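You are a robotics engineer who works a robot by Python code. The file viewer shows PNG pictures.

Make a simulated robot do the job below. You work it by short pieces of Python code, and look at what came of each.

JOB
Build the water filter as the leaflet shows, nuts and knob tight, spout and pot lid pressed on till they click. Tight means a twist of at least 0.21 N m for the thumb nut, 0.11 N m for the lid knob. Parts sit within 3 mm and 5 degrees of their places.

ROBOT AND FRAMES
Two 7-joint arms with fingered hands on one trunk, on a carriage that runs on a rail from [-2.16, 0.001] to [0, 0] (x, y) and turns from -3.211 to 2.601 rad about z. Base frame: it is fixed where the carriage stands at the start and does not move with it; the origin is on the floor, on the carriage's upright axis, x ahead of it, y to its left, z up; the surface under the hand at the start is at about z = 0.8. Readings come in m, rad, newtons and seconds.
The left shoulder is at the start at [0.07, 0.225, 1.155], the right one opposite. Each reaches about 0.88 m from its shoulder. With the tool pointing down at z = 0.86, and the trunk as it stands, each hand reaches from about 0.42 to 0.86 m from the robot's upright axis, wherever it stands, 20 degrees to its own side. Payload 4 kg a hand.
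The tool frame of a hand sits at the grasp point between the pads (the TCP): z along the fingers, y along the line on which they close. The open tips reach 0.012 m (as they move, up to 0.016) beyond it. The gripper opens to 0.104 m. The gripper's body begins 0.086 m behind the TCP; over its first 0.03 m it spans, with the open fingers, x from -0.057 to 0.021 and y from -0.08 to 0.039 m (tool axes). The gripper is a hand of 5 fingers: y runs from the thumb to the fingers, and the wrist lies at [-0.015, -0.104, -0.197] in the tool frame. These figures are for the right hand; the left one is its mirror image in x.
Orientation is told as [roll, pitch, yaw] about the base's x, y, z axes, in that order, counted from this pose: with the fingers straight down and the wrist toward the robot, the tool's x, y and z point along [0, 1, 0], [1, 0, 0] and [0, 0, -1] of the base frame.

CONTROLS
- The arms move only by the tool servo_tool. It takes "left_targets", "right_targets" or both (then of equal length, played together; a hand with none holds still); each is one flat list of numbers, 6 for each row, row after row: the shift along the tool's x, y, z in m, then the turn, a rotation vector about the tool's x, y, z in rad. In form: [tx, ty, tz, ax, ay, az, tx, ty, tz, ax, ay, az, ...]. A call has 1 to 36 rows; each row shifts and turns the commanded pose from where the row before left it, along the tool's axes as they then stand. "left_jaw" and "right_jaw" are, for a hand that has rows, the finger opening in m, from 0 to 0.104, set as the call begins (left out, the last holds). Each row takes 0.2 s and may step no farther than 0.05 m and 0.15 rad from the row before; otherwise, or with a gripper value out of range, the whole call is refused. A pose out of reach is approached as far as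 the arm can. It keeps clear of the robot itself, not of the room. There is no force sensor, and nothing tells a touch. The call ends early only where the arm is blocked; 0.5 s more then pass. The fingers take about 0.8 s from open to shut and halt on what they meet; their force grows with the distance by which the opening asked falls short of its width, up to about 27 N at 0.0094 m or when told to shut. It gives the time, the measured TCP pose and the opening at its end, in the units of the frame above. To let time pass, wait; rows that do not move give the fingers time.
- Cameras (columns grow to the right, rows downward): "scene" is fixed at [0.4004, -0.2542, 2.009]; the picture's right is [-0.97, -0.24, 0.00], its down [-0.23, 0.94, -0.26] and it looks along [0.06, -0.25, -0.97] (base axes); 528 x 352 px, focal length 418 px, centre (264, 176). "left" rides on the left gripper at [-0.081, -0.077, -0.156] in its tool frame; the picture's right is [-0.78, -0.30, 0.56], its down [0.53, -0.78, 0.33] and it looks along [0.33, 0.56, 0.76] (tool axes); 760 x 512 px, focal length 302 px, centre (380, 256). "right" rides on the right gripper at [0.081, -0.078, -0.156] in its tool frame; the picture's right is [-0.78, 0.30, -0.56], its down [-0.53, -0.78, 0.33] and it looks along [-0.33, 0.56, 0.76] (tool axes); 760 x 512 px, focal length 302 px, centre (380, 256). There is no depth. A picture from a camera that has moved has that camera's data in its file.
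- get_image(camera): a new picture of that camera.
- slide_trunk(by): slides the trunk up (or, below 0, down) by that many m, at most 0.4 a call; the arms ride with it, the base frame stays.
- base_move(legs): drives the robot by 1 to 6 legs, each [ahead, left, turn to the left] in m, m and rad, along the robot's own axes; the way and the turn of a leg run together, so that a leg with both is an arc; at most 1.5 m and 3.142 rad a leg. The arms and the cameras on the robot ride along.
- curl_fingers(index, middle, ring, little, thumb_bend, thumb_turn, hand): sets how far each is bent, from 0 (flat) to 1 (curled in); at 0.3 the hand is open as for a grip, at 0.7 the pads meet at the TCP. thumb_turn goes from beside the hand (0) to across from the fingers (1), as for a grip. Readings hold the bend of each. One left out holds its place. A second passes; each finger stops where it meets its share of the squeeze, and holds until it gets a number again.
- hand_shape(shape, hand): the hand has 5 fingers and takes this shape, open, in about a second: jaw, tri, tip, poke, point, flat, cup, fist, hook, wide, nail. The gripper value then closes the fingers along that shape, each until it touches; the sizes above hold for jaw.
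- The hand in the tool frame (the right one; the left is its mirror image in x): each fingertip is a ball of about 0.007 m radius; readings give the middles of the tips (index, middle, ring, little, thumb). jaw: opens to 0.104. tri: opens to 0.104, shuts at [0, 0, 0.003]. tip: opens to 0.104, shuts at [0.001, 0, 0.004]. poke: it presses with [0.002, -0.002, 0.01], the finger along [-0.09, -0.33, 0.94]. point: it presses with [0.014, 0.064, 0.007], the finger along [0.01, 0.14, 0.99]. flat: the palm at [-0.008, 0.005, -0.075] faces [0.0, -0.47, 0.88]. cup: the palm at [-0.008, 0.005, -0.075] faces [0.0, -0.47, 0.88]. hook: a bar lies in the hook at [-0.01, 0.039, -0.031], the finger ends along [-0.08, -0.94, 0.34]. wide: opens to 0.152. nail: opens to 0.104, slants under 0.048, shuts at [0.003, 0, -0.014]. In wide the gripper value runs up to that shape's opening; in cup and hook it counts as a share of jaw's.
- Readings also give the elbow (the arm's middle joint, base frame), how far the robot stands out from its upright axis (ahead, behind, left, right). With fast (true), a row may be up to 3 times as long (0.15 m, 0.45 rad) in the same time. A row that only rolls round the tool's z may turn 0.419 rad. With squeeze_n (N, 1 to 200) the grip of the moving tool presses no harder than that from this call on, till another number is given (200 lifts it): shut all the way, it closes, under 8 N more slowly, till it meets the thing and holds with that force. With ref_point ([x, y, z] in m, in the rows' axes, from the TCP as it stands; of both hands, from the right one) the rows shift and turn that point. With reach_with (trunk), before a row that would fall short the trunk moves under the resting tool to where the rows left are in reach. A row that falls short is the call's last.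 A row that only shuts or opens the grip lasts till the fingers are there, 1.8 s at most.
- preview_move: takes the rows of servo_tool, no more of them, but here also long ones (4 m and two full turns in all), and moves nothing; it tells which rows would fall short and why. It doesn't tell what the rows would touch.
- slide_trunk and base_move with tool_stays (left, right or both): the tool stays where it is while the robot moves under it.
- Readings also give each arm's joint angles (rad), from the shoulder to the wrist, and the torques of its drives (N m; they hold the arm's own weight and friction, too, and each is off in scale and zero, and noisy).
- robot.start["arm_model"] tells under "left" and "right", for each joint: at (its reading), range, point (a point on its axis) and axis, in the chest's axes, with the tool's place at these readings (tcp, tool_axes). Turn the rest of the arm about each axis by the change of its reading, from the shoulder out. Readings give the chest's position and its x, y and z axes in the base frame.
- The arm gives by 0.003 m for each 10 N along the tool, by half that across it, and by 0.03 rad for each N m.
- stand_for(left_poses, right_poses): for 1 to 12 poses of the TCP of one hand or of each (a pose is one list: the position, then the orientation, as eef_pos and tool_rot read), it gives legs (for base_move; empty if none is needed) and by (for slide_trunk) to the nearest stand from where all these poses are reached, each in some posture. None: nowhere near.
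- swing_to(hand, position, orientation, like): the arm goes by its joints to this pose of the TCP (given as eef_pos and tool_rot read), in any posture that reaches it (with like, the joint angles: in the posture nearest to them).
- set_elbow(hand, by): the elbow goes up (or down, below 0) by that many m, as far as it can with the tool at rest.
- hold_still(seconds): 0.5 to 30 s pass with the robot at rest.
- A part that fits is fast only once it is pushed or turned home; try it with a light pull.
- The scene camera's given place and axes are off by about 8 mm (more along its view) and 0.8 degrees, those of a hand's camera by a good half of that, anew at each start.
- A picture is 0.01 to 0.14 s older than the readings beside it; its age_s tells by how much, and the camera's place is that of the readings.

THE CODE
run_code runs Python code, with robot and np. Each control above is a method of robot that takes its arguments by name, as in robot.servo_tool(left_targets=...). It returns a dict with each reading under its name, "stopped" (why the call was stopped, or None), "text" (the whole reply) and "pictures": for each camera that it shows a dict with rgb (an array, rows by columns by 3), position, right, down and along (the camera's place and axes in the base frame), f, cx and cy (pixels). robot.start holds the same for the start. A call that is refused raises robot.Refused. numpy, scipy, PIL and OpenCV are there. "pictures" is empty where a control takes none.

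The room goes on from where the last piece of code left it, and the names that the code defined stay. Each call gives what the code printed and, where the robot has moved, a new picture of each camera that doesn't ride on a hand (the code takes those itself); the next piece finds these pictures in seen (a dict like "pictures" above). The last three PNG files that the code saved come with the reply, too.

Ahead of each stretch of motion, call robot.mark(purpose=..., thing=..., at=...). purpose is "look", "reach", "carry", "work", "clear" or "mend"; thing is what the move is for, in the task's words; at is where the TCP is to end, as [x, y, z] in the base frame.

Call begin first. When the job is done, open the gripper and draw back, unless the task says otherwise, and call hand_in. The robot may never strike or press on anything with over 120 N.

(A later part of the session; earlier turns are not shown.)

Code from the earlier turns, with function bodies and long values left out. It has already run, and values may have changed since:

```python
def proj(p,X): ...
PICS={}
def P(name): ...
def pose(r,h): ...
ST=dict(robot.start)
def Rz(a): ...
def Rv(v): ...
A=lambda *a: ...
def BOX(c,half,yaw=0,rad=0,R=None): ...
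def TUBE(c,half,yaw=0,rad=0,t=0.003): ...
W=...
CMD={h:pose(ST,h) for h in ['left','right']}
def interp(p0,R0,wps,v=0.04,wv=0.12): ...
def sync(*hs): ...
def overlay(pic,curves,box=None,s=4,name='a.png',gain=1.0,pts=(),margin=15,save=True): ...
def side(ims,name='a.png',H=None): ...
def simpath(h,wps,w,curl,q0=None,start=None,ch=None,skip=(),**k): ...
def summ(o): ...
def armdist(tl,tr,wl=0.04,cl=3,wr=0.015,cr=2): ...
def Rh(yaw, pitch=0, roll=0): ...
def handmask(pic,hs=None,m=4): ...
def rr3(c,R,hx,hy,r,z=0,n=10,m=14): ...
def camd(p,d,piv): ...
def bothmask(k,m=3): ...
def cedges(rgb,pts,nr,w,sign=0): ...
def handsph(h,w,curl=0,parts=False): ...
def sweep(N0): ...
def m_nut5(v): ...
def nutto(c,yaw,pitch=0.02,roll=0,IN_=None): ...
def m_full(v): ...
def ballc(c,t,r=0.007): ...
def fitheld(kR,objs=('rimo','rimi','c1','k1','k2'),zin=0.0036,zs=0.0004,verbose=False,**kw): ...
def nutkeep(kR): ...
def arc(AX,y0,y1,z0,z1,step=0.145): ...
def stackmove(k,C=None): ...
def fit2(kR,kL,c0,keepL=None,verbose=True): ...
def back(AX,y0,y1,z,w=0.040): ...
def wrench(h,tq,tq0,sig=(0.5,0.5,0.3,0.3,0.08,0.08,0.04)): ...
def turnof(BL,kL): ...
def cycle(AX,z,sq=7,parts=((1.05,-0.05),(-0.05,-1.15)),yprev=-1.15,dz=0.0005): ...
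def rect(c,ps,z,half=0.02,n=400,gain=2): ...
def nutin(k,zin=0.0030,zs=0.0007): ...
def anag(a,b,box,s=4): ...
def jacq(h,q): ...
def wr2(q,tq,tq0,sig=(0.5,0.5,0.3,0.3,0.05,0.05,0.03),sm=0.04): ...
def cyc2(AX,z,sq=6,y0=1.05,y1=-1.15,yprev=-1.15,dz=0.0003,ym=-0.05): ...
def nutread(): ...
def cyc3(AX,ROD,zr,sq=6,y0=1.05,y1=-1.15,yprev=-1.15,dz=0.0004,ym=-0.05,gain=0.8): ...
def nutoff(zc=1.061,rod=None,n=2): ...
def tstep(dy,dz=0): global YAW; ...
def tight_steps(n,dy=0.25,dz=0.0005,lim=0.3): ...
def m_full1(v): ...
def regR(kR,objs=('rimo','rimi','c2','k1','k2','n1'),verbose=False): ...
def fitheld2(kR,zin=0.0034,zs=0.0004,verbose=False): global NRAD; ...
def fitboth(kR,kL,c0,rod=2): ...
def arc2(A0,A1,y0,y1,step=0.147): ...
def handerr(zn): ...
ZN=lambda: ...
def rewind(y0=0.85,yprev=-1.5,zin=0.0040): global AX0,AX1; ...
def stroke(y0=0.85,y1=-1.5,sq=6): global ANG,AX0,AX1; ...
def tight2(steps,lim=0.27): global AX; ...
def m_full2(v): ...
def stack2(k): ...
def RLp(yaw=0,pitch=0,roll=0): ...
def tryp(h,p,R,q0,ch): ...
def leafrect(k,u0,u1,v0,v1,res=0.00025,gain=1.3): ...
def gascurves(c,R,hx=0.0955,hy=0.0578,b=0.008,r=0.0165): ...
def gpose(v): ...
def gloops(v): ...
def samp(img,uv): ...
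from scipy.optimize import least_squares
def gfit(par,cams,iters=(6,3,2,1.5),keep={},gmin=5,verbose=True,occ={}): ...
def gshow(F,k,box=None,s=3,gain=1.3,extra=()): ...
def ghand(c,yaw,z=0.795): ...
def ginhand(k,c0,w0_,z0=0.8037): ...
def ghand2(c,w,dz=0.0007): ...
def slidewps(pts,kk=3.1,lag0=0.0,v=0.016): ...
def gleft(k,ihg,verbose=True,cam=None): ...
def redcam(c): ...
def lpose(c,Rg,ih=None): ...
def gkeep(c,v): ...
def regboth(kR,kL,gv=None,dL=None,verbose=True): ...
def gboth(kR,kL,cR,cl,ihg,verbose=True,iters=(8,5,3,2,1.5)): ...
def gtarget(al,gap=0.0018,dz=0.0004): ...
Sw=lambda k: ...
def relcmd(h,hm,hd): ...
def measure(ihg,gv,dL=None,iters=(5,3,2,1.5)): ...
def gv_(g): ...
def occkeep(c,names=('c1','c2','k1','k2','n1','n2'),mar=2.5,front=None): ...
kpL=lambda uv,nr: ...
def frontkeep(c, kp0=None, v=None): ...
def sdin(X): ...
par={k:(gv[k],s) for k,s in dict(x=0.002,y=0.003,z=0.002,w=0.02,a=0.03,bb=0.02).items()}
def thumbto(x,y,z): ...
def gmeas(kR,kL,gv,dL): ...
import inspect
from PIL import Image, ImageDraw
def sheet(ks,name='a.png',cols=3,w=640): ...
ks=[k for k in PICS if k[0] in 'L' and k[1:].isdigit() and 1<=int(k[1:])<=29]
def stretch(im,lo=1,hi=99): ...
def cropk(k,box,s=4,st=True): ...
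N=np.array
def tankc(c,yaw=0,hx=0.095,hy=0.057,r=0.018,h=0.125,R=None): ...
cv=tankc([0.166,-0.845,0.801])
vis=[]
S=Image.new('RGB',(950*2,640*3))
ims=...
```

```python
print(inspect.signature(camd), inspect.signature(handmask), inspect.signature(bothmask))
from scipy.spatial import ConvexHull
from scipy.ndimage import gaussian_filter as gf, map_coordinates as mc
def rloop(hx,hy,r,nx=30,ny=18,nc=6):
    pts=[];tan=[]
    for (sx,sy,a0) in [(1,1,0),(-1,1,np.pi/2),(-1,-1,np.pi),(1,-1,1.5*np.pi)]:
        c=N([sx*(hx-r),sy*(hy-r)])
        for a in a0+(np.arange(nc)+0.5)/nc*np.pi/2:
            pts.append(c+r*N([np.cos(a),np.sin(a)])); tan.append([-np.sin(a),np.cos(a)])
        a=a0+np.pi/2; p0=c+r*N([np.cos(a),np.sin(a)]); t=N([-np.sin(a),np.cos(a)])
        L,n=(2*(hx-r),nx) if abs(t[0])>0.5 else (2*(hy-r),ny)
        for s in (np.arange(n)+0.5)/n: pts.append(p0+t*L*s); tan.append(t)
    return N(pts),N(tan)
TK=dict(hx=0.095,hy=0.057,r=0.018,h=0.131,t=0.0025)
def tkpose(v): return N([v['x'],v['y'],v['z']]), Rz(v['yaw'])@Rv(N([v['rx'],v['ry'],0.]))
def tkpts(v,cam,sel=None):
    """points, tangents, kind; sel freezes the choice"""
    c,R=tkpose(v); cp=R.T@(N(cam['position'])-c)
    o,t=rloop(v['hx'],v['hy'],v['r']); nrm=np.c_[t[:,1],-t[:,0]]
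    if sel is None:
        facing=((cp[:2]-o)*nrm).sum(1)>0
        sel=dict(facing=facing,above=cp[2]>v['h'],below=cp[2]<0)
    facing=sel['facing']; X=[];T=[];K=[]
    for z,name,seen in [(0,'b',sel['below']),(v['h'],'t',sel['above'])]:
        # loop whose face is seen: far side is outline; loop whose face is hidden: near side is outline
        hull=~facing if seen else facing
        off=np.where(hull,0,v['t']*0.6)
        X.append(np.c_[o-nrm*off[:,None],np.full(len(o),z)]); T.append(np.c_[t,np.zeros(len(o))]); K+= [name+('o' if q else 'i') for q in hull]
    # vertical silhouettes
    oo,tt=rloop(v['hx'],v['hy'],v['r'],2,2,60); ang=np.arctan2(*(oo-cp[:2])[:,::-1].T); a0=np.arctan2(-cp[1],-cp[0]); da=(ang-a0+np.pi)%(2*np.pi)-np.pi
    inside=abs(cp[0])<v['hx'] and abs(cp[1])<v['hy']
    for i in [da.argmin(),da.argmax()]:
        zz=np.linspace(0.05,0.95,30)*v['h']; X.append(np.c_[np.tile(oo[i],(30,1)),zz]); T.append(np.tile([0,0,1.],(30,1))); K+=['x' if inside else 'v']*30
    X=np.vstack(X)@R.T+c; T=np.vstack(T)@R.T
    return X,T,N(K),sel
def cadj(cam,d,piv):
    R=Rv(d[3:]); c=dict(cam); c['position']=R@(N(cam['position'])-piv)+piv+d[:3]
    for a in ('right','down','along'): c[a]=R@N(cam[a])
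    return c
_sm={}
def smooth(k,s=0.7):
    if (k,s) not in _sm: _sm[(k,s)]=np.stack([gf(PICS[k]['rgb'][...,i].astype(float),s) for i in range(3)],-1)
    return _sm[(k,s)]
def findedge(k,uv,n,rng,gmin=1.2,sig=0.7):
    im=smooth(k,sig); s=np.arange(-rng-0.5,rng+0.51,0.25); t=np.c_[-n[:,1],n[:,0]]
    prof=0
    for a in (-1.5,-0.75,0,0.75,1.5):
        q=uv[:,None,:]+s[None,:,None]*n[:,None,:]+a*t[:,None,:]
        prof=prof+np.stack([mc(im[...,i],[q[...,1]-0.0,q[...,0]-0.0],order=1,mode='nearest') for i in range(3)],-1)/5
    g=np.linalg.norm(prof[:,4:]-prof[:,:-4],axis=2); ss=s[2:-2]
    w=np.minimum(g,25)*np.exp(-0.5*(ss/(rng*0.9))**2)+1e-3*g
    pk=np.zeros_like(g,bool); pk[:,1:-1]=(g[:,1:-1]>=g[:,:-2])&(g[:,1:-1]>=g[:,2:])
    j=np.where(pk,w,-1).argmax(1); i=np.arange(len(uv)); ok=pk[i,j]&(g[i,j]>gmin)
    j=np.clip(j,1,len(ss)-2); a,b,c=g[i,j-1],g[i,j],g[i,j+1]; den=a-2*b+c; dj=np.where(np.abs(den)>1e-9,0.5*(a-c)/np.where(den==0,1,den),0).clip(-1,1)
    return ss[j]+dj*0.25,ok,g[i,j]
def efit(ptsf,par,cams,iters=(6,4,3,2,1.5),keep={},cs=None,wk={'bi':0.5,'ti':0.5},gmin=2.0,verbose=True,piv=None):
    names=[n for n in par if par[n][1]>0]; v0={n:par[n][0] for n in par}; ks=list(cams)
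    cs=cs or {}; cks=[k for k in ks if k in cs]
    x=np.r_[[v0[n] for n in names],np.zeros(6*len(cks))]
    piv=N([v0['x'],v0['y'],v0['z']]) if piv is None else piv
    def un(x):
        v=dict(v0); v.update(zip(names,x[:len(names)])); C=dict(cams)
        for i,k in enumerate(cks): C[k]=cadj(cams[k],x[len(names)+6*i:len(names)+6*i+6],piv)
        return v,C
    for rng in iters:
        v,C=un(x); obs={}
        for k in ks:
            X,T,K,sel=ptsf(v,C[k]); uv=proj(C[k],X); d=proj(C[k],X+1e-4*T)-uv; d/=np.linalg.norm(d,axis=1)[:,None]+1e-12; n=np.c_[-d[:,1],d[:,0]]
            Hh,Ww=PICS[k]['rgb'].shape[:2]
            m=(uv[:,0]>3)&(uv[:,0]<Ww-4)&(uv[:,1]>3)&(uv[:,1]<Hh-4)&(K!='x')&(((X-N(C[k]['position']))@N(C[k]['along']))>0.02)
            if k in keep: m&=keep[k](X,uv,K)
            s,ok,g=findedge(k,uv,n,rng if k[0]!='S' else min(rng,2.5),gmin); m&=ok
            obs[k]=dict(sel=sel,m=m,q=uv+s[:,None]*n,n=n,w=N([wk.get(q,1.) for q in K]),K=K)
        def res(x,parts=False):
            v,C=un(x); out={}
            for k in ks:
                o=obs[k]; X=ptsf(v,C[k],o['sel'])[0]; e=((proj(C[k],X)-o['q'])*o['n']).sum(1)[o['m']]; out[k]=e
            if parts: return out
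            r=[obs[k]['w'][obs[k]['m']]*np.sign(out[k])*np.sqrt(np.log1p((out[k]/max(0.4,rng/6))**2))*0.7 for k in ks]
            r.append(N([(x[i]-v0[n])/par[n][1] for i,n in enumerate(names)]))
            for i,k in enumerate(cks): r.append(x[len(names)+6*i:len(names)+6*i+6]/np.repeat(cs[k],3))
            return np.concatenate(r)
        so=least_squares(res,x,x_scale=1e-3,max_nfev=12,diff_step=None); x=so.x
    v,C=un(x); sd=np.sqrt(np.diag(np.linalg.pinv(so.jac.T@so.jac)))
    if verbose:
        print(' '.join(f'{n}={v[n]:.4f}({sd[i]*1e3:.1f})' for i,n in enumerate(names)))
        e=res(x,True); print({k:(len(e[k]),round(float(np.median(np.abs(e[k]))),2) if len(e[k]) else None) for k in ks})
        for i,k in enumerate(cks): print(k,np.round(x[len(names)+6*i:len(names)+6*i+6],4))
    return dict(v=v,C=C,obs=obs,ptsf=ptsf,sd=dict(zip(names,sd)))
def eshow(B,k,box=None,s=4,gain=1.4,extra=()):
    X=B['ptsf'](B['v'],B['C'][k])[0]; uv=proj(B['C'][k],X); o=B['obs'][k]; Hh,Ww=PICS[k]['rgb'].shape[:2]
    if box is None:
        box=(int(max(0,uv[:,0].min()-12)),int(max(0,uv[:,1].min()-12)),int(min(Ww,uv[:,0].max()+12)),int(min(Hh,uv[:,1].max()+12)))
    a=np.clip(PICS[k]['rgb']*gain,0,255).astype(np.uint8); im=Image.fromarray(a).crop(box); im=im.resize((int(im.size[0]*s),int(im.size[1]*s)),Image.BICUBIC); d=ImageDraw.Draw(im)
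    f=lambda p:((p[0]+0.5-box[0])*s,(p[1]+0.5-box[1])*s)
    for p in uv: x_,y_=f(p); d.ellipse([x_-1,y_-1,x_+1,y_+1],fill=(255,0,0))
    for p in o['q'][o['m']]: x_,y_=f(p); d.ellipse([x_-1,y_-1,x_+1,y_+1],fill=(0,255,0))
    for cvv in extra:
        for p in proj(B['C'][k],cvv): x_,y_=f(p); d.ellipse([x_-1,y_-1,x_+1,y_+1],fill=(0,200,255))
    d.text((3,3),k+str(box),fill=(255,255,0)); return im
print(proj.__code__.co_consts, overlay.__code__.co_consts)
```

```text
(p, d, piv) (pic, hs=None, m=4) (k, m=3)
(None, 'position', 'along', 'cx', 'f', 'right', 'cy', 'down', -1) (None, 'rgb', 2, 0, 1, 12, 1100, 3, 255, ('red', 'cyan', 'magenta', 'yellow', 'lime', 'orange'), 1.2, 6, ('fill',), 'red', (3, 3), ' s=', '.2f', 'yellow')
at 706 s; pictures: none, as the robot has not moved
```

```python
ramp=np.tile(np.arange(20.)[None,:],(20,1))
for im_ in (ramp,np.stack([ramp]*3,-1)):
    try: print(samp(im_,N([[10.,10.]])))
    except Exception as e: print('e',e)
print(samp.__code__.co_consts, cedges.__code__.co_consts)
hm=handmask(P('R368')); print(type(hm), getattr(hm,'shape',None), hm.mean() if hasattr(hm,'mean') else '')
bm=bothmask('S406'); print(type(bm), getattr(bm,'shape',None))
```

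```text
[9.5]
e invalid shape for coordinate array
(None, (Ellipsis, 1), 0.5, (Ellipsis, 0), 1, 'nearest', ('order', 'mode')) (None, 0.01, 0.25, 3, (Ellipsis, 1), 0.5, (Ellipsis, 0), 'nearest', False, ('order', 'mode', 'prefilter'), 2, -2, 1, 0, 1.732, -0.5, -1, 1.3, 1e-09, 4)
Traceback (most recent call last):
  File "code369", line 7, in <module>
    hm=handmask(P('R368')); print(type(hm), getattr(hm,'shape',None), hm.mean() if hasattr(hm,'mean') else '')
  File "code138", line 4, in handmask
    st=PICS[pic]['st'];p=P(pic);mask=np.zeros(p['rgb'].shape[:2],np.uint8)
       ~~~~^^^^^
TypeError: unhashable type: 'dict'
at 706 s; pictures: none, as the robot has not moved
```

```python
def findedge(k,uv,n,rng,gmin=1.2,sig=0.7):
    im=smooth(k,sig); s=np.arange(-rng-0.5,rng+0.51,0.25); t=np.c_[-n[:,1],n[:,0]]
    prof=0
    for a in (-1.5,-0.75,0,0.75,1.5):
        q=uv[:,None,:]+s[None,:,None]*n[:,None,:]+a*t[:,None,:]
        prof=prof+np.stack([mc(im[...,i],[q[...,1]-0.5,q[...,0]-0.5],order=1,mode='nearest') for i in range(3)],-1)/5
    g=np.linalg.norm(prof[:,4:]-prof[:,:-4],axis=2); ss=s[2:-2]
    w=np.minimum(g,25)*np.exp(-0.5*(ss/(rng*0.9))**2)+1e-3*g
    pk=np.zeros_like(g,bool); pk[:,1:-1]=(g[:,1:-1]>=g[:,:-2])&(g[:,1:-1]>=g[:,2:])
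    j=np.where(pk,w,-1).argmax(1); i=np.arange(len(uv)); ok=pk[i,j]&(g[i,j]>gmin)
    j=np.clip(j,1,len(ss)-2); a,b,c=g[i,j-1],g[i,j],g[i,j+1]; den=a-2*b+c; dj=np.where(np.abs(den)>1e-9,0.5*(a-c)/np.where(den==0,1,den),0).clip(-1,1)
    return ss[j]+dj*0.25,ok,g[i,j]
def eshow(B,k,box=None,s=4,gain=1.4,extra=(),pts=True):
    X=B['ptsf'](B['v'],B['C'][k])[0]; uv=proj(B['C'][k],X); o=B['obs'][k]; Hh,Ww=PICS[k]['rgb'].shape[:2]
    if box is None:
        box=(int(max(0,uv[:,0].min()-12)),int(max(0,uv[:,1].min()-12)),int(min(Ww,uv[:,0].max()+12)),int(min(Hh,uv[:,1].max()+12)))
    a=np.clip(PICS[k]['rgb']*gain,0,255).astype(np.uint8); im=Image.fromarray(a).crop(box); im=im.resize((int(im.size[0]*s),int(im.size[1]*s)),Image.BICUBIC); d=ImageDraw.Draw(im)
    f=lambda p:((p[0]-box[0])*s,(p[1]-box[1])*s)
    for p in uv: x_,y_=f(p); d.ellipse([x_-1,y_-1,x_+1,y_+1],fill=(255,0,0))
    if pts:
        for p in o['q'][o['m']]: x_,y_=f(p); d.ellipse([x_-1,y_-1,x_+1,y_+1],fill=(0,255,0))
    for cvv in extra:
        for p in proj(B['C'][k],cvv): x_,y_=f(p); d.ellipse([x_-1,y_-1,x_+1,y_+1],fill=(0,200,255))
    d.text((3,3),k+str(box),fill=(255,255,0)); return im
def nohand(k,both=False):
    m=bothmask(k) if both else handmask(k)
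    def f(X,uv,K):
        u=np.clip(uv[:,0].astype(int),0,m.shape[1]-1); v=np.clip(uv[:,1].astype(int),0,m.shape[0]-1); return ~(m[v,u]>0)
    return f
m=handmask('R368'); print(m.shape,m.mean())
def tpar(x,y,z,yaw,rx=0,ry=0,sp=0.01,sz=0.01,st=0.1,size=0):
    p=dict(x=(x,sp),y=(y,sp),z=(z,sz),yaw=(yaw,0.1),rx=(rx,st),ry=(ry,st))
    for n in TK: p[n]=(TK[n],size if n!='t' else 0)
    return p
Sold=[k for k in PICS if k[0]=='S']; print(Sold[:6])
par=tpar(0.170,-0.846,0.801,0.,sz=0.0005,st=0,size=0.004)
ks=['L28','L31','R368','S406','S32']
kp={k:nohand(k) for k in ks if k[0]!='S'}
kp['S406']=lambda X,uv,K: (uv[:,1]<(uv[:,0]-345)*0.8+93)
kp['S32']=nohand('S32',True)
BU=efit(tkpts,par,{k:P(k) for k in ks},keep=kp,cs={k:(0.001,0.003) for k in ks},iters=(7,5,4,3,2,1.5))
side([eshow(BU,'L31',s=3),eshow(BU,'R368',s=5),eshow(BU,'S406',s=8)],'a.png',H=700)
```

```text
Traceback (most recent call last):
  File "code370", line 31, in <module>
    m=handmask('R368'); print(m.shape,m.mean())
                              ^^^^^^^
AttributeError: 'function' object has no attribute 'shape'
at 706 s; pictures: none, as the robot has not moved
```

```python
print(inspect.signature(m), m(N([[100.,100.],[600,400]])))
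b_=bothmask('S32'); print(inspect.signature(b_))
def nohand(k,both=False):
    m=bothmask(k) if both else handmask(k)
    return lambda X,uv,K: np.asarray(m(uv),bool)
def tpar(x,y,z,yaw,rx=0,ry=0,sp=0.01,sz=0.01,st=0.1,size=0):
    p=dict(x=(x,sp),y=(y,sp),z=(z,sz),yaw=(yaw,0.1),rx=(rx,st),ry=(ry,st))
    for n in TK: p[n]=(TK[n],size if n!='t' else 0)
    return p
```

```text
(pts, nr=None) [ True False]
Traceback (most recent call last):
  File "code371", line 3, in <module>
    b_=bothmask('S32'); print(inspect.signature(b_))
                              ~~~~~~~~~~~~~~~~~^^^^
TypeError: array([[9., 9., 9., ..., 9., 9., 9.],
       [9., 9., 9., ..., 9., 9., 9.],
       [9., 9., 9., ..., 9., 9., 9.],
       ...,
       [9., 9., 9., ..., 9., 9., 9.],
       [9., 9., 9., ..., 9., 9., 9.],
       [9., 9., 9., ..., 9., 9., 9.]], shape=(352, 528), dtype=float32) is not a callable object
at 706 s; pictures: none, as the robot has not moved
```

```python
def nohand(k):
    D=bothmask(k); cam=P(k)
    def f(X,uv,K):
        u=np.clip(uv[:,0].astype(int),0,D.shape[1]-1); v=np.clip(uv[:,1].astype(int),0,D.shape[0]-1)
        return D[v,u]>8
    return f
def tpar(x,y,z,yaw,rx=0,ry=0,sp=0.01,sz=0.01,st=0.1,size=0):
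    p=dict(x=(x,sp),y=(y,sp),z=(z,sz),yaw=(yaw,0.1),rx=(rx,st),ry=(ry,st))
    for n in TK: p[n]=(TK[n],size if n!='t' else 0)
    return p
par=tpar(0.170,-0.846,0.801,0.,sz=0.0005,st=0,size=0.004)
ks=['L28','L31','R368','S406','S59']
kp={k:nohand(k) for k in ks}
kp['S406']=lambda X,uv,K: (uv[:,1]<(uv[:,0]-345)*0.8+93)
BU=efit(tkpts,par,{k:P(k) for k in ks},keep=kp,cs={k:(0.001,0.003) for k in ks},iters=(7,5,4,3,2,1.5))
side([eshow(BU,'L31',s=3),eshow(BU,'R368',s=5),eshow(BU,'S59',s=8)],'a.png',H=650)
```

```text
x=0.1683(0.5) y=-0.8443(0.5) z=0.8016(0.4) yaw=0.0090(1.9) hx=0.0948(0.1) hy=0.0563(0.1) r=0.0182(0.3) h=0.1332(0.2)
{'L28': (225, 0.16), 'L31': (242, 0.18), 'R368': (162, 0.35), 'S406': (262, 0.23), 'S59': (293, 0.21)}
L28 [ 0.0001 -0.0001 -0.0019 -0.001   0.0016 -0.0028]
L31 [ 0.0004  0.0009 -0.0012 -0.0017  0.001  -0.0005]
R368 [-0.0012 -0.0006  0.0001  0.0034 -0.0019  0.0017]
S406 [ 0.0003 -0.0003  0.0002  0.0016 -0.0024  0.0007]
S59 [ 0.0004  0.      0.0003  0.0021 -0.0024  0.0008]
at 706 s; pictures: a.png
```

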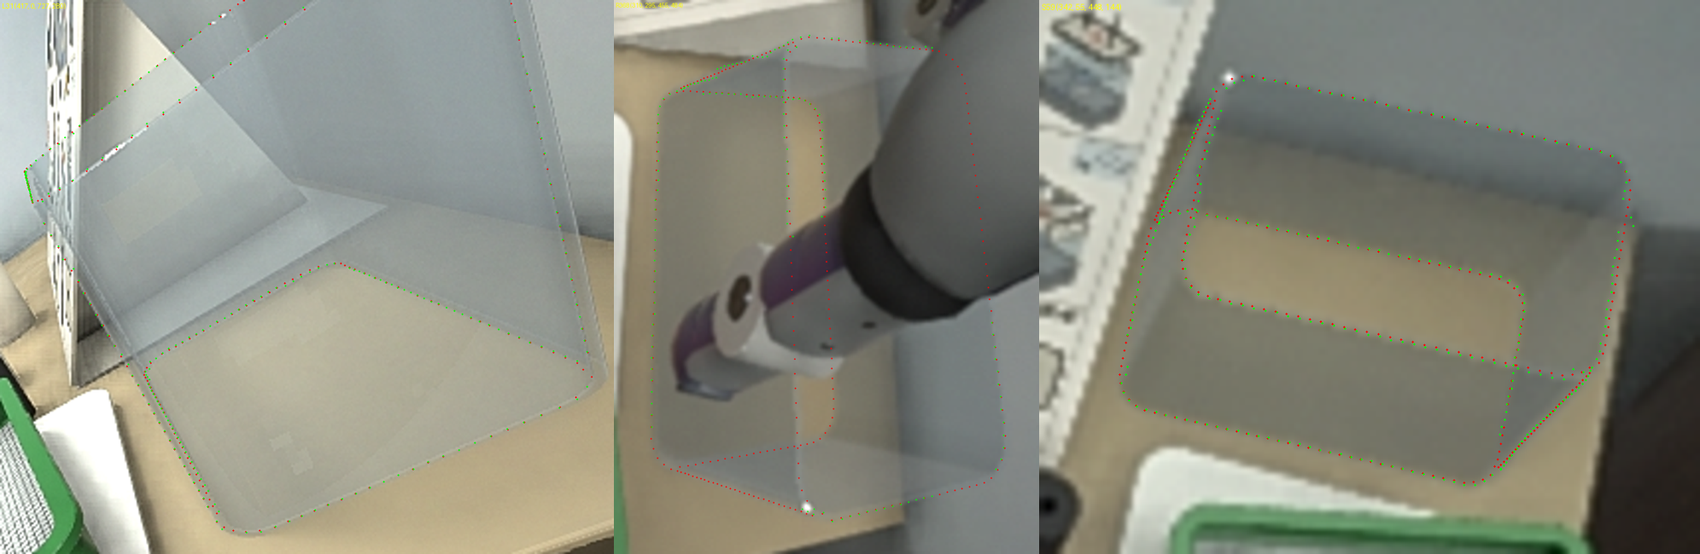

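```python
def tkpts(v,cam,sel=None):
    c,R=tkpose(v); cp=R.T@(N(cam['position'])-c)
    o,t=rloop(v['hx'],v['hy'],v['r']); nrm=np.c_[t[:,1],-t[:,0]]
    if sel is None:
        facing=((cp[:2]-o)*nrm).sum(1)>0
        sel=dict(facing=facing,above=cp[2]>v['h'],below=cp[2]<0)
    facing=sel['facing']; X=[];T=[];K=[]
    for z,name,seen in [(0,'b',sel['below']),(v['h'],'t',sel['above'])]:
        hull=~facing if seen else facing
        off=np.where(hull,0,v['t']*0.6)
        X.append(np.c_[o-nrm*off[:,None],np.full(len(o),z)]); T.append(np.c_[t,np.zeros(len(o))]); K+= [name+('o' if q else 'i') for q in hull]
    inside=abs(cp[0])<v['hx'] and abs(cp[1])<v['hy']
    for dt,nm in [(0,'v'),(v['t'],'w')]:
        r=v['r']-dt; cs_=N([[sx*(v['hx']-v['r']),sy*(v['hy']-v['r'])] for sx in (1,-1) for sy in (1,-1)])
        d=cs_-cp[:2]; L=np.linalg.norm(d,axis=1); a=np.arctan2(d[:,1],d[:,0]); a0=np.arctan2(-cp[1],-cp[0]); a=(a-a0+np.pi)%(2*np.pi)-np.pi
        b=np.arcsin(np.clip(r/L,0,1))
        for sg in (-1,1):
            i=(sg*(a+sg*b)).argmax(); an=a0+a[i]+sg*b[i]; p=cp[:2]+np.sqrt(max(L[i]**2-r*r,0))*N([np.cos(an),np.sin(an)])
            n_=24; zz=np.linspace(0.05,0.95,n_)*v['h']; X.append(np.c_[np.tile(p,(n_,1)),zz]); T.append(np.tile([0,0,1.],(n_,1)))
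            K+=['x' if inside or (nm=='w' and (v['t']*cam['f']/np.linalg.norm(np.r_[p,v['h']/2]-cp)<3.0)) else nm]*n_
    X=np.vstack(X)@R.T+c; T=np.vstack(T)@R.T
    return X,T,N(K),sel
TK.update(hx=0.0955,hy=0.0578,r=0.0185,h=0.133,t=0.003)
par=tpar(0.169,-0.8457,0.801,0.005,sz=0.0005,st=0,size=0.004); par['t']=(0.003,0.001)
BU=efit(tkpts,par,{k:P(k) for k in ks},keep=kp,cs={k:(0.001,0.003) for k in ks},iters=(4,4,3,2,1.5),wk={'bi':0.5,'ti':0.5,'w':0.7})
eshow(BU,'L31',s=5).save('a.png')
```

```text
x=0.1676(0.5) y=-0.8447(0.5) z=0.8014(0.4) yaw=0.0095(1.8) hx=0.0933(0.1) hy=0.0564(0.1) r=0.0115(0.3) h=0.1333(0.2) t=0.0029(0.1)
{'L28': (228, 0.18), 'L31': (275, 0.24), 'R368': (133, 0.35), 'S406': (249, 0.24), 'S59': (281, 0.21)}
L28 [ 0.0009 -0.0002 -0.0021 -0.0018  0.0004 -0.0028]
L31 [ 0.0015  0.0008 -0.0015 -0.0014 -0.0004 -0.0004]
R368 [-0.0007 -0.0004  0.0005  0.0033  0.0009  0.0022]
S406 [-0.0009 -0.0003  0.0006  0.002  -0.002   0.0003]
S59 [-0.0008  0.0001  0.0007  0.0026 -0.0019  0.0007]
at 706 s; pictures: a.png
```

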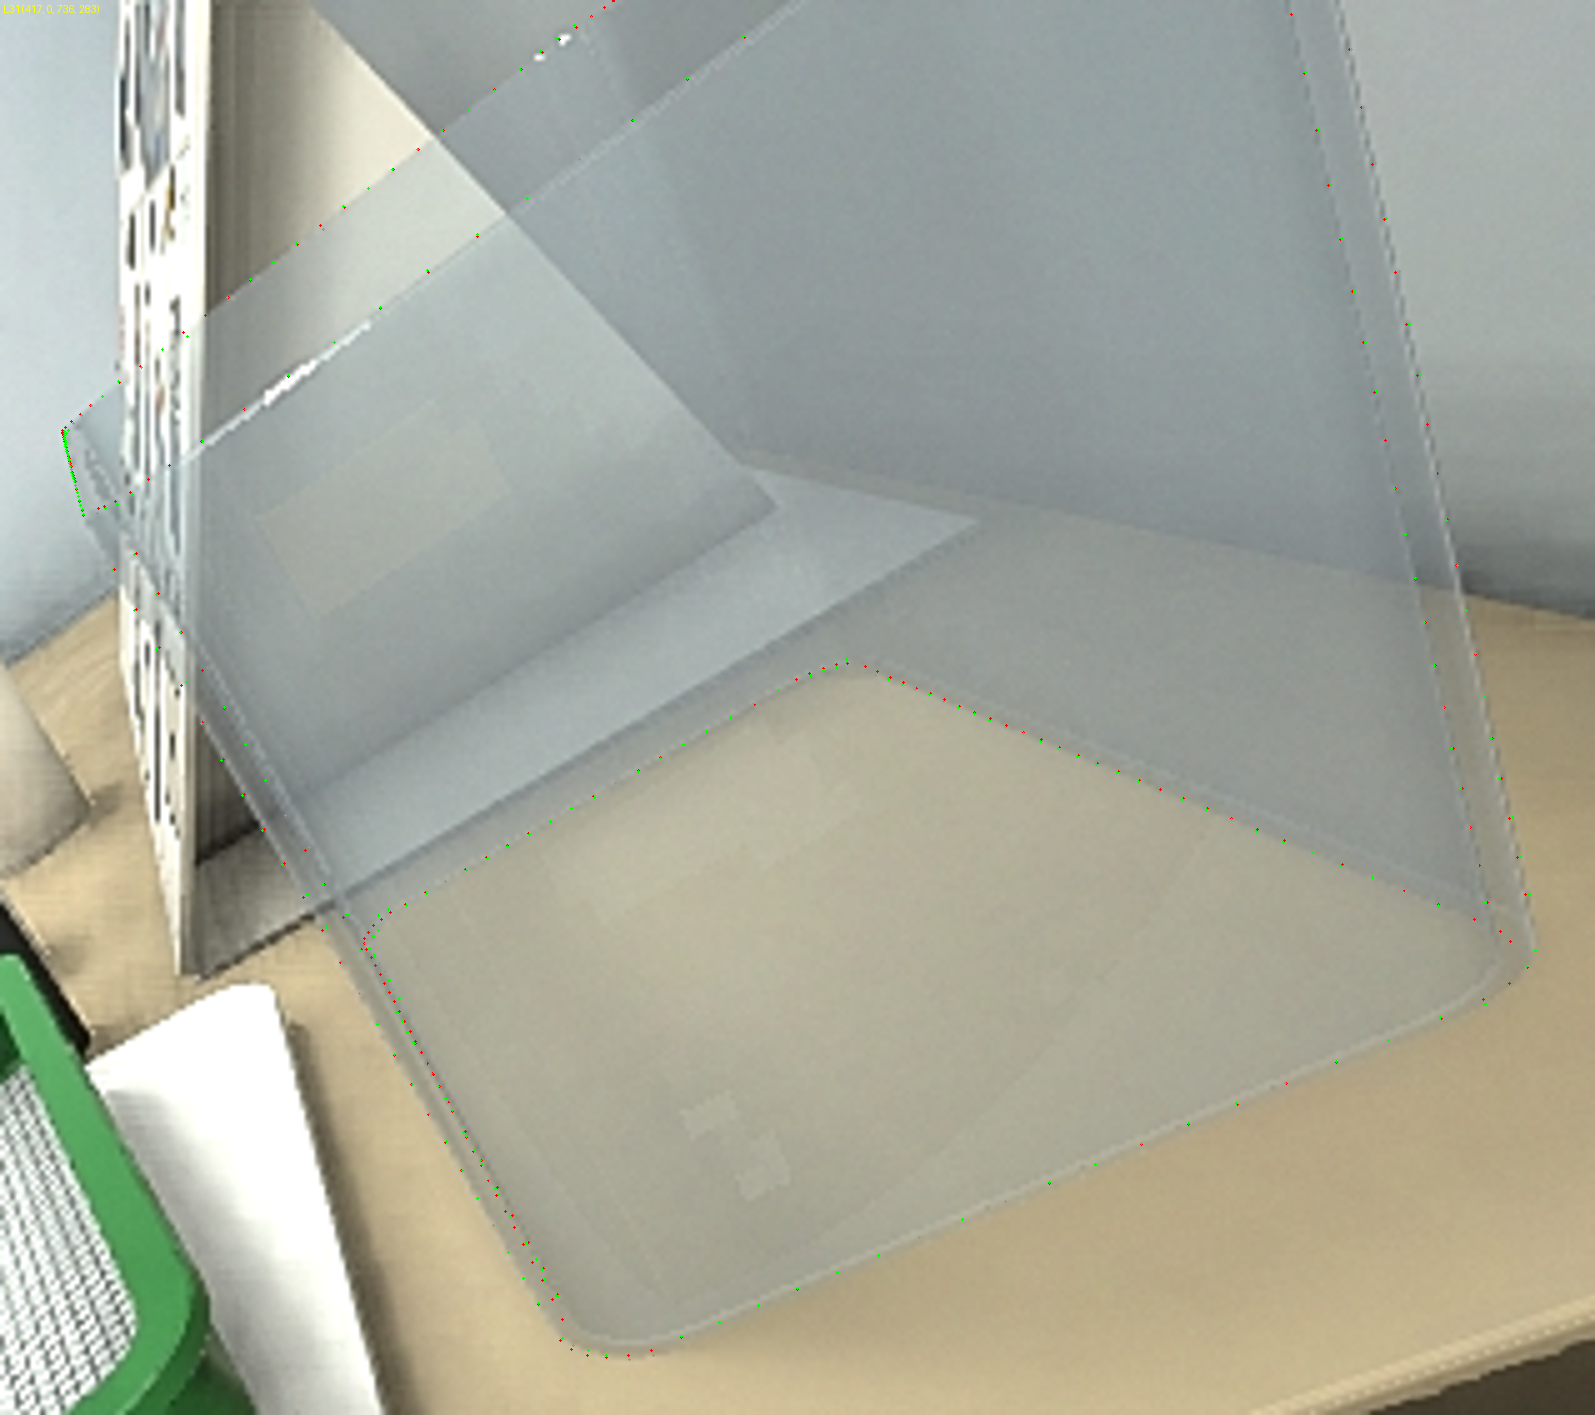

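```python
def tkpts(v,cam,sel=None):
    c,R=tkpose(v); cp=R.T@(N(cam['position'])-c)
    o,t=rloop(v['hx'],v['hy'],v['r']); nrm=np.c_[t[:,1],-t[:,0]]
    if sel is None:
        facing=((cp[:2]-o)*nrm).sum(1)>0
        sel=dict(facing=facing,above=cp[2]>v['h'],below=cp[2]<0)
    facing=sel['facing']; X=[];T=[];K=[]
    for z,name,seen in [(0,'b',sel['below']),(v['h'],'t',sel['above'])]:
        hull=~facing if seen else facing
        off=np.where(hull,v.get('fo',0.),v.get('f'+name,0.9))*v['t']
        X.append(np.c_[o-nrm*off[:,None],np.full(len(o),z)]); T.append(np.c_[t,np.zeros(len(o))]); K+= [name+('o' if q else 'i') for q in hull]
    inside=abs(cp[0])<v['hx'] and abs(cp[1])<v['hy']
    for dt,nm in [(0,'v'),(v['t'],'w')]:
        r=v['r']-dt; cs_=N([[sx*(v['hx']-v['r']),sy*(v['hy']-v['r'])] for sx in (1,-1) for sy in (1,-1)])
        d=cs_-cp[:2]; L=np.linalg.norm(d,axis=1); a=np.arctan2(d[:,1],d[:,0]); a0=np.arctan2(-cp[1],-cp[0]); a=(a-a0+np.pi)%(2*np.pi)-np.pi
        b=np.arcsin(np.clip(r/L,0,1))
        for sg in (-1,1):
            i=(sg*(a+sg*b)).argmax(); an=a0+a[i]+sg*b[i]; p=cp[:2]+np.sqrt(max(L[i]**2-r*r,0))*N([np.cos(an),np.sin(an)])
            n_=24; zz=np.linspace(0.05,0.95,n_)*v['h']; X.append(np.c_[np.tile(p,(n_,1)),zz]); T.append(np.tile([0,0,1.],(n_,1)))
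            K+=['x' if inside or (nm=='w' and (v['t']*cam['f']/np.linalg.norm(np.r_[p,v['h']/2]-cp)<3.0)) else nm]*n_
    X=np.vstack(X)@R.T+c; T=np.vstack(T)@R.T
    return X,T,N(K),sel
ks2=['L28','L29','L31','R368','S59']; kp['L29']=nohand('L29')
for r0 in (0.016,):
    TK.update(hx=0.095,hy=0.0574,r=r0,h=0.1333,t=0.003)
    par=tpar(0.168,-0.8457,0.801,0.009,sz=0.0005,st=0,size=0.002); par['t']=(0.003,0.001); par['fb']=(0.9,0.2); par['ft']=(0.6,0.3)
    BU=efit(tkpts,par,{k:P(k) for k in ks2},keep=kp,cs={k:(0.001,0.003) for k in ks2},iters=(3,3,2,1.5,1.2),wk={'bi':0.7,'ti':0.5,'w':0.7})
eshow(BU,'L31',s=5).save('a.png')
```

```text
x=0.1671(0.5) y=-0.8452(0.5) z=0.8014(0.4) yaw=0.0097(1.6) hx=0.0935(0.2) hy=0.0567(0.1) r=0.0125(0.3) h=0.1333(0.2) t=0.0030(0.1) fb=0.8487(47.5) ft=0.2956(76.2)
{'L28': (224, 0.14), 'L29': (207, 0.17), 'L31': (273, 0.2), 'R368': (118, 0.25), 'S59': (274, 0.21)}
L28 [ 0.0004 -0.0005 -0.0022 -0.0005  0.0003 -0.002 ]
L29 [ 0.001   0.0004  0.0002  0.0021 -0.0008 -0.0022]
L31 [ 0.0009  0.0006 -0.0015 -0.001  -0.0008  0.0006]
R368 [-0.0012 -0.0005  0.0008  0.0029  0.001   0.0024]
S59 [-0.0011 -0.      0.001   0.0034 -0.0024  0.0013]
at 706 s; pictures: a.png
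```

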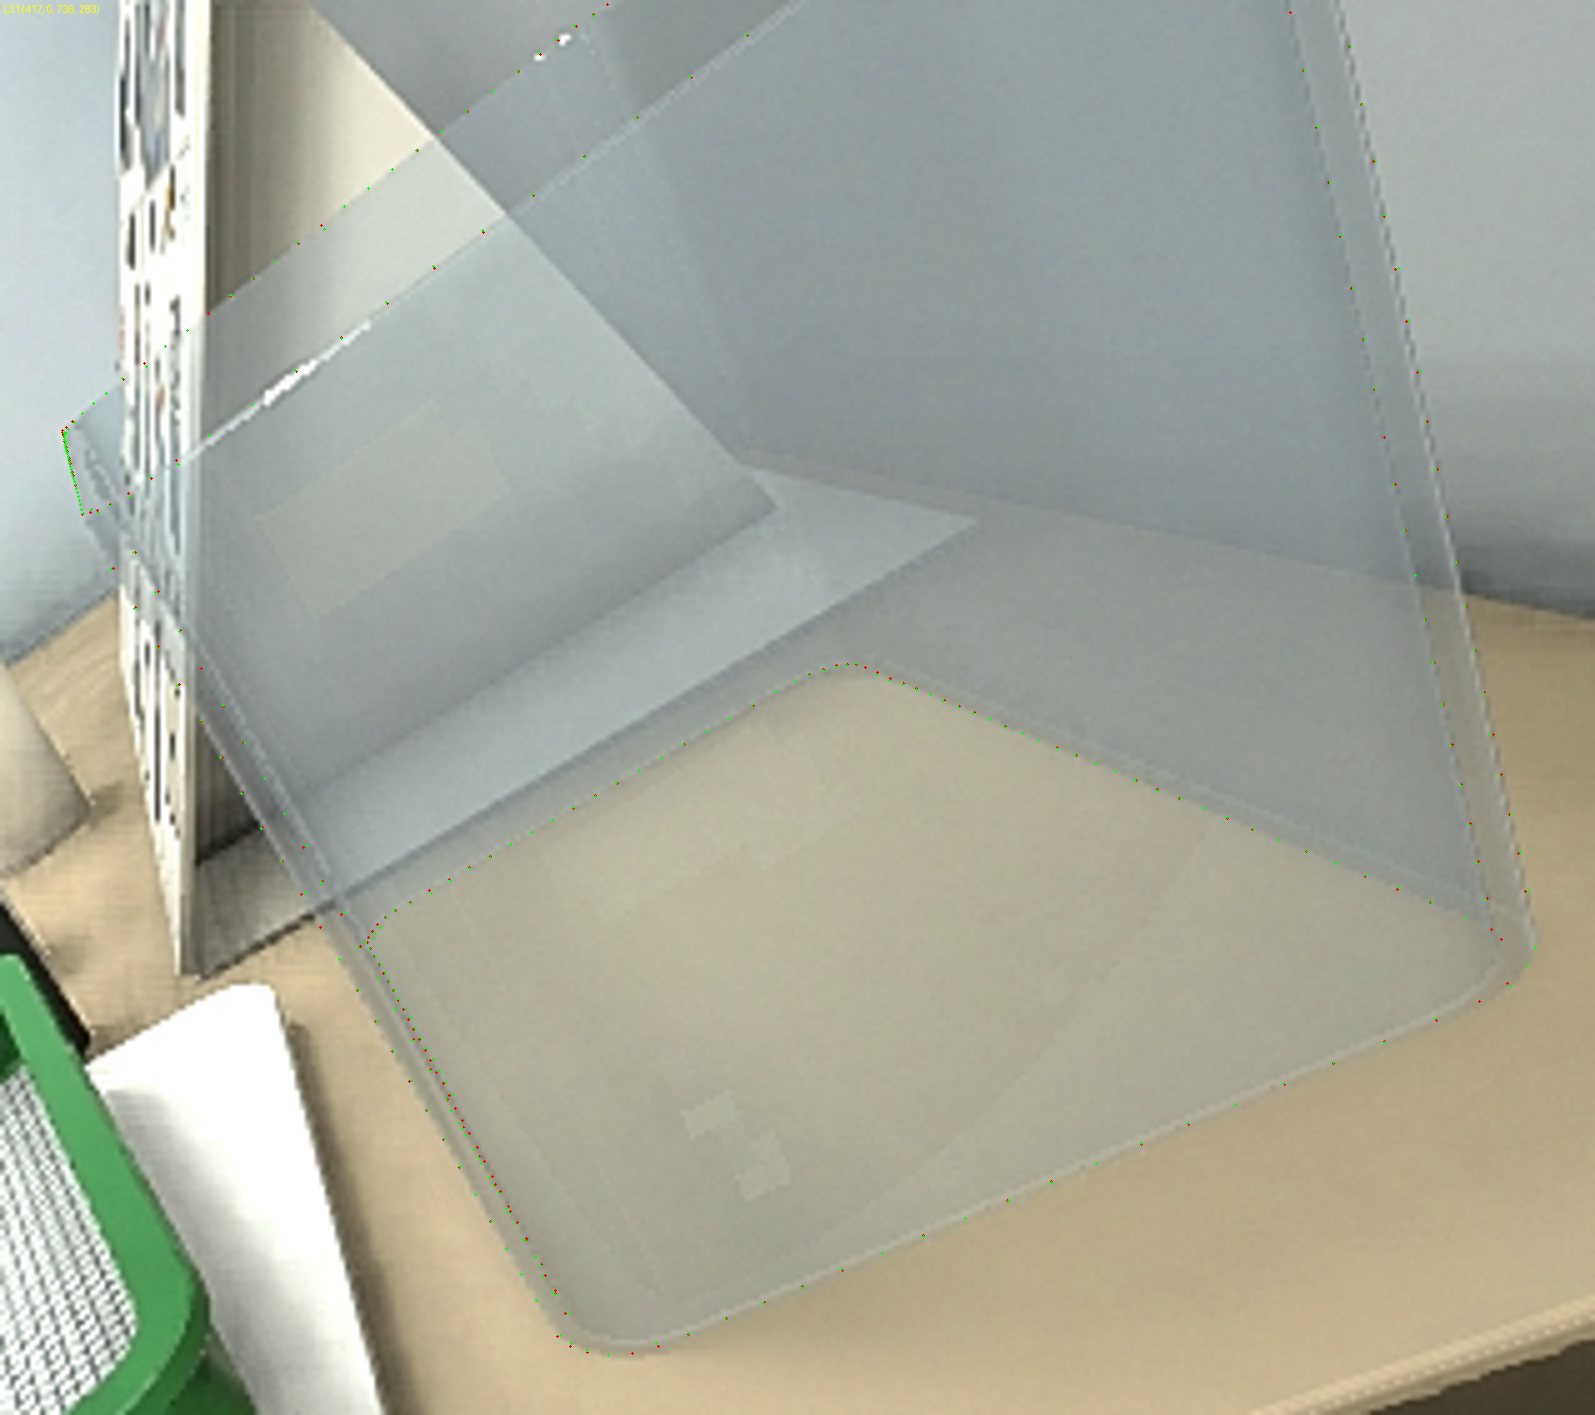

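```python
TK.update(hx=0.0945,hy=0.0568,r=0.015,h=0.1333,t=0.003)
for k in ['L35','L36','L38','L40','L42','L44','L46','L50','L54','L58']:
    st=PICS[k]['st']; p,R=pose(st,'left'); ft=N(st['left_fingertips']).reshape(5,3)
    print(k,st['left_gripper_width'],np.round(ft[[0,1,4]].ravel(),3), 'world rel', np.round(((ft[[0,1,4]]@R.T)+p-N([0.6087,-0.502,0])).ravel(),4) if k in('L54','L58') else '')
print(np.round(Rh(-0.8,0.6),3))
print(ST['chest position'],ST['robot x, y, heading'],ST['trunk travel left (down, up)'])
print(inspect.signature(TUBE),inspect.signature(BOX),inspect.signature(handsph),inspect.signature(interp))
```

```text
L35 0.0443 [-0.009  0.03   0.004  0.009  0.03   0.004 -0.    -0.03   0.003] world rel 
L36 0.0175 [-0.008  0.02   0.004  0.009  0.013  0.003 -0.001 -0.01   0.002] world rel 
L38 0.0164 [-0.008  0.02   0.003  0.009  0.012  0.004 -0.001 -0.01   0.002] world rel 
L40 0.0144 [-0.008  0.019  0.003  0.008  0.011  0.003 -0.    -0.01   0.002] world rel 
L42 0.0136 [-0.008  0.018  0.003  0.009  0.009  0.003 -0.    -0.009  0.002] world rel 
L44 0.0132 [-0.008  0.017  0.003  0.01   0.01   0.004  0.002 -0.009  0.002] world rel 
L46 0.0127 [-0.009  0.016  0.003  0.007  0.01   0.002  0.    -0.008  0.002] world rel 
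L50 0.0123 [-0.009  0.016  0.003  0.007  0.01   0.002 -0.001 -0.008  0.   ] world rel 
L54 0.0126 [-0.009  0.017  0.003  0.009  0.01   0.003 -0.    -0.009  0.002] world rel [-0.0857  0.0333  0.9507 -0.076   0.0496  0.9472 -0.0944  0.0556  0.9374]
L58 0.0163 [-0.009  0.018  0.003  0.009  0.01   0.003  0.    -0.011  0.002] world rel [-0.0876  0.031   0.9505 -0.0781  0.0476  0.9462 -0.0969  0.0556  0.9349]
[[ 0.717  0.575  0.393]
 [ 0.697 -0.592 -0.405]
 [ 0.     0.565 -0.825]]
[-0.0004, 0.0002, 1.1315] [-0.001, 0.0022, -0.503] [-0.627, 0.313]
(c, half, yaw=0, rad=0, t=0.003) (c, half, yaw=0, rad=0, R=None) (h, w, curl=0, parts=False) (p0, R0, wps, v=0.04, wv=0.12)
at 706 s; pictures: none, as the robot has not moved
```

```python
T0=dict(x=0.1678,y=-0.8452,z=0.8014,yaw=0.0097,rx=0,ry=0,**TK)
W['utank']=TUBE(N([T0['x'],T0['y'],T0['z']+TK['h']/2]),N([TK['hx'],TK['hy'],TK['h']/2]),T0['yaw'],TK['r'])
def corner_grip(v,pitch=0.55,depth=0.018,dyaw=0):
    c,R=tkpose(v); b=N([-1,1,0])/np.sqrt(2); C0=N([-(v['hx']-v['r']),v['hy']-v['r'],v['h']-depth])
    p=C0+b*(0.0103+0.003*np.sin(pitch))
    return c+R@p, R@Rh(-np.pi/4+dyaw,pitch)
pg,Rg=corner_grip(T0); print(pg)
TG=dict(T0); TG.update(x=0.6087,y=-0.502,z=0.9678,yaw=-0.022)
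pp,Rp=corner_grip(TG); print(pp)
up=N([0,0,1.])
sync('left','right'); print(CMD['right'][0],CMD['left'][0])
wp=[(N([0.30,-0.68,1.04]),Rh(-0.35,0.3)),(pg-Rg[:,2]*0.02+up*0.045,Rg),(pg,Rg)]
o=simpath('right',wp,0.044,2); summ(o)
```

```text
[ 0.0794 -0.7959  0.9167]
[ 0.5219 -0.4499  1.0831]
[ 0.5155 -0.6211  1.0294] [ 0.6081 -0.4079  0.9767]
n 15 min clear (8, 'middle', 'utank') maxerr 0.0 max dq 0.21 q4max 1.86 end q [ 1.64  1.94 -1.92  1.75  0.77 -0.14  0.76] el [-0.3  -0.46  1.12] min el z 1.112
at 706 s; pictures: none, as the robot has not moved
```

```python
print(o[0] if not isinstance(o,dict) else o.keys())
qg=o[-1][1] if not isinstance(o,dict) else None
print([type(x) for x in o[-1]])
```

```text
(array([ 0.4796, -0.6309,  1.0312]), array([[ 0.0147,  0.9989,  0.0453],
       [ 0.9998, -0.0143, -0.0109],
       [-0.0102,  0.0455, -0.9989]]), array([ 1.5124,  0.7479, -1.1226,  1.0517,  1.4717, -1.2247, -0.241 ]), np.float64(1.2154455003011022e-09), array([[-0.0144, -0.1695,  1.1315],
       [-0.0481, -0.2309,  1.1315],
       [-0.0162, -0.3276,  1.1271],
       [ 0.076 , -0.548 ,  1.1248],
       [ 0.1666, -0.5911,  1.1533],
       [ 0.366 , -0.6423,  1.2237],
       [ 0.4011, -0.6432,  1.1813]]), (74, 'index', 'plate'))
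[<class 'numpy.ndarray'>, <class 'numpy.ndarray'>, <class 'numpy.ndarray'>, <class 'numpy.float64'>, <class 'numpy.ndarray'>, <class 'tuple'>]
at 706 s; pictures: none, as the robot has not moved
```

```python
qg=o[-1][2]
Rmid=Rz(-0.015)@Rg
wc=[(pg+up*0.06,Rg),(pg+N([0.01,0.10,0.18]),Rg),(N([0.25,-0.52,1.21]),Rmid),(N([0.40,-0.46,1.215]),Rp),(pp+up*0.13,Rp),(pp,Rp)]
o2=simpath('right',wc,0.011,2,q0=qg,start=(pg,Rg),skip=('utank',)); summ(o2)
for e in o2[::3]: print(np.round(e[0],3),np.round(e[2],2),np.round(e[4][3],3),round(e[3],4),e[5])
print(np.round(o2[-1][2],2))
def camat(h,p,R,k):
    # calibrated camera of hand h at a tool pose, from picture k
    c=P(k); p0,R0=pose(PICS[k]['st'],h); M=R@R0.T; d=dict(c); d['position']=p+M@(N(c['position'])-p0)
    for a in ('right','down','along'): d[a]=M@N(c[a])
    return d
def preview(h,p,R,k,curves,s=1):
    c=camat(h,p,R,k); D=bothmask(k); im=Image.fromarray(((D>8)*150+40).astype(np.uint8)).convert('RGB'); d=ImageDraw.Draw(im)
    for cvv,col in zip(curves,['red','cyan','magenta','yellow','lime','orange','white','blue']*3):
        z=(cvv-c['position'])@c['along']
        for q in proj(c,cvv[z>0.02]): d.ellipse([q[0]-1,q[1]-1,q[0]+1,q[1]+1],fill=col)
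    d.text((3,3),str(np.round(c['position'],3)),fill=(255,255,0)); return im
rim=rr3(N([0.6087,-0.502,0.975]),Rz(-0.022),0.1007,0.0629,0.0216,0)
tk=tankc([0.6087,-0.502,0.9678],-0.022,0.0945,0.0568,0.015,0.1333)
cands=[(N([0.61,-0.34,1.02]),RLp(0,0.25)),(N([0.66,-0.35,1.03]),RLp(-0.3,0.2)),(N([0.72,-0.38,1.04]),RLp(-0.5,0.15)),(N([0.66,-0.33,1.06]),RLp(-0.2,0.1))]
ims=[preview('left',p,R,'L408',[rim]+tk) for p,R in cands]
S=Image.new('RGB',(1520,1024))
for i,im in enumerate(ims): S.paste(im,((i%2)*760,(i//2)*512))
S.save('a.png')
for p,R in cands:
    ol=simpath('left',[(p,R)],0.017,2); summ(ol); print('  armdist',min(armdist(ol[-1],e,0.017,2,0.011,2) for e in o2[-12:]) if False else '')
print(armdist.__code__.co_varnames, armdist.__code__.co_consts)
```

```text
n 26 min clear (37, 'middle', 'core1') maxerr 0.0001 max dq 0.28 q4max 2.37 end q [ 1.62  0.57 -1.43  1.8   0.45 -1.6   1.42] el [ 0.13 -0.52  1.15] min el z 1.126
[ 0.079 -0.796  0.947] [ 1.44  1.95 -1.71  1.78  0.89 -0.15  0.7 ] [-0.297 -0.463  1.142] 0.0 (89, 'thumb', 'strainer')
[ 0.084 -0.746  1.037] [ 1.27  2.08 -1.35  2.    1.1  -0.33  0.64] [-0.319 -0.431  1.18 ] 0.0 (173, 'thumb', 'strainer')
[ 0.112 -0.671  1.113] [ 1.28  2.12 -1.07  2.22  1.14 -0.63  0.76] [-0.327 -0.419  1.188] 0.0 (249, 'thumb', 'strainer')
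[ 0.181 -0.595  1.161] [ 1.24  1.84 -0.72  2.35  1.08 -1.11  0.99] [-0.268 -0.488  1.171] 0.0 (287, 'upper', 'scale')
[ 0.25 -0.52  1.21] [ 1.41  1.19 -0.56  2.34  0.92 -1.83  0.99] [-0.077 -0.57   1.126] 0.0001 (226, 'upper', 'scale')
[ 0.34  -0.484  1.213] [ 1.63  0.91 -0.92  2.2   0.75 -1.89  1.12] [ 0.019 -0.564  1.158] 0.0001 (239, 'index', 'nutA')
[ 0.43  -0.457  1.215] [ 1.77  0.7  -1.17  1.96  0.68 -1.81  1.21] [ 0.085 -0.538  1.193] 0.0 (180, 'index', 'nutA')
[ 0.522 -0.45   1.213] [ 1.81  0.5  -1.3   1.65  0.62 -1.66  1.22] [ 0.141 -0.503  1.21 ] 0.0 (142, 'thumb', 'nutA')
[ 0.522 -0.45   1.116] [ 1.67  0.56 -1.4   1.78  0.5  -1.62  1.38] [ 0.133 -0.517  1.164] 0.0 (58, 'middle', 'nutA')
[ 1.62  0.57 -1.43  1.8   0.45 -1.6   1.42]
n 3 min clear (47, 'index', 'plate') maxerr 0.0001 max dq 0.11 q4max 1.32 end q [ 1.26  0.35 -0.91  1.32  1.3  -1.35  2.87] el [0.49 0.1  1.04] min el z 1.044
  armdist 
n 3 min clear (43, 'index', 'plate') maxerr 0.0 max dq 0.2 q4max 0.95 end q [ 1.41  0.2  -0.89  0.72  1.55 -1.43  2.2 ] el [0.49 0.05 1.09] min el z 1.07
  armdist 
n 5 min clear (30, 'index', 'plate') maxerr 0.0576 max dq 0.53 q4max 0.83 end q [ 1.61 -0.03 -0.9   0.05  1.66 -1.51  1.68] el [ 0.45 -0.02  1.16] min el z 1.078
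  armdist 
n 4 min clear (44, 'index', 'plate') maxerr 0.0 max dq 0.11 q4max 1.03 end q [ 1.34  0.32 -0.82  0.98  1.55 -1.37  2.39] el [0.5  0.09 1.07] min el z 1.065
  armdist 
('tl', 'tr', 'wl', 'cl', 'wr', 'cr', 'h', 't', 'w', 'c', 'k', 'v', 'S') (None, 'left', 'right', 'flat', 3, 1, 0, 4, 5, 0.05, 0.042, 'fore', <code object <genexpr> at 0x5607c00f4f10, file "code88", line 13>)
at 706 s; pictures: a.png
```

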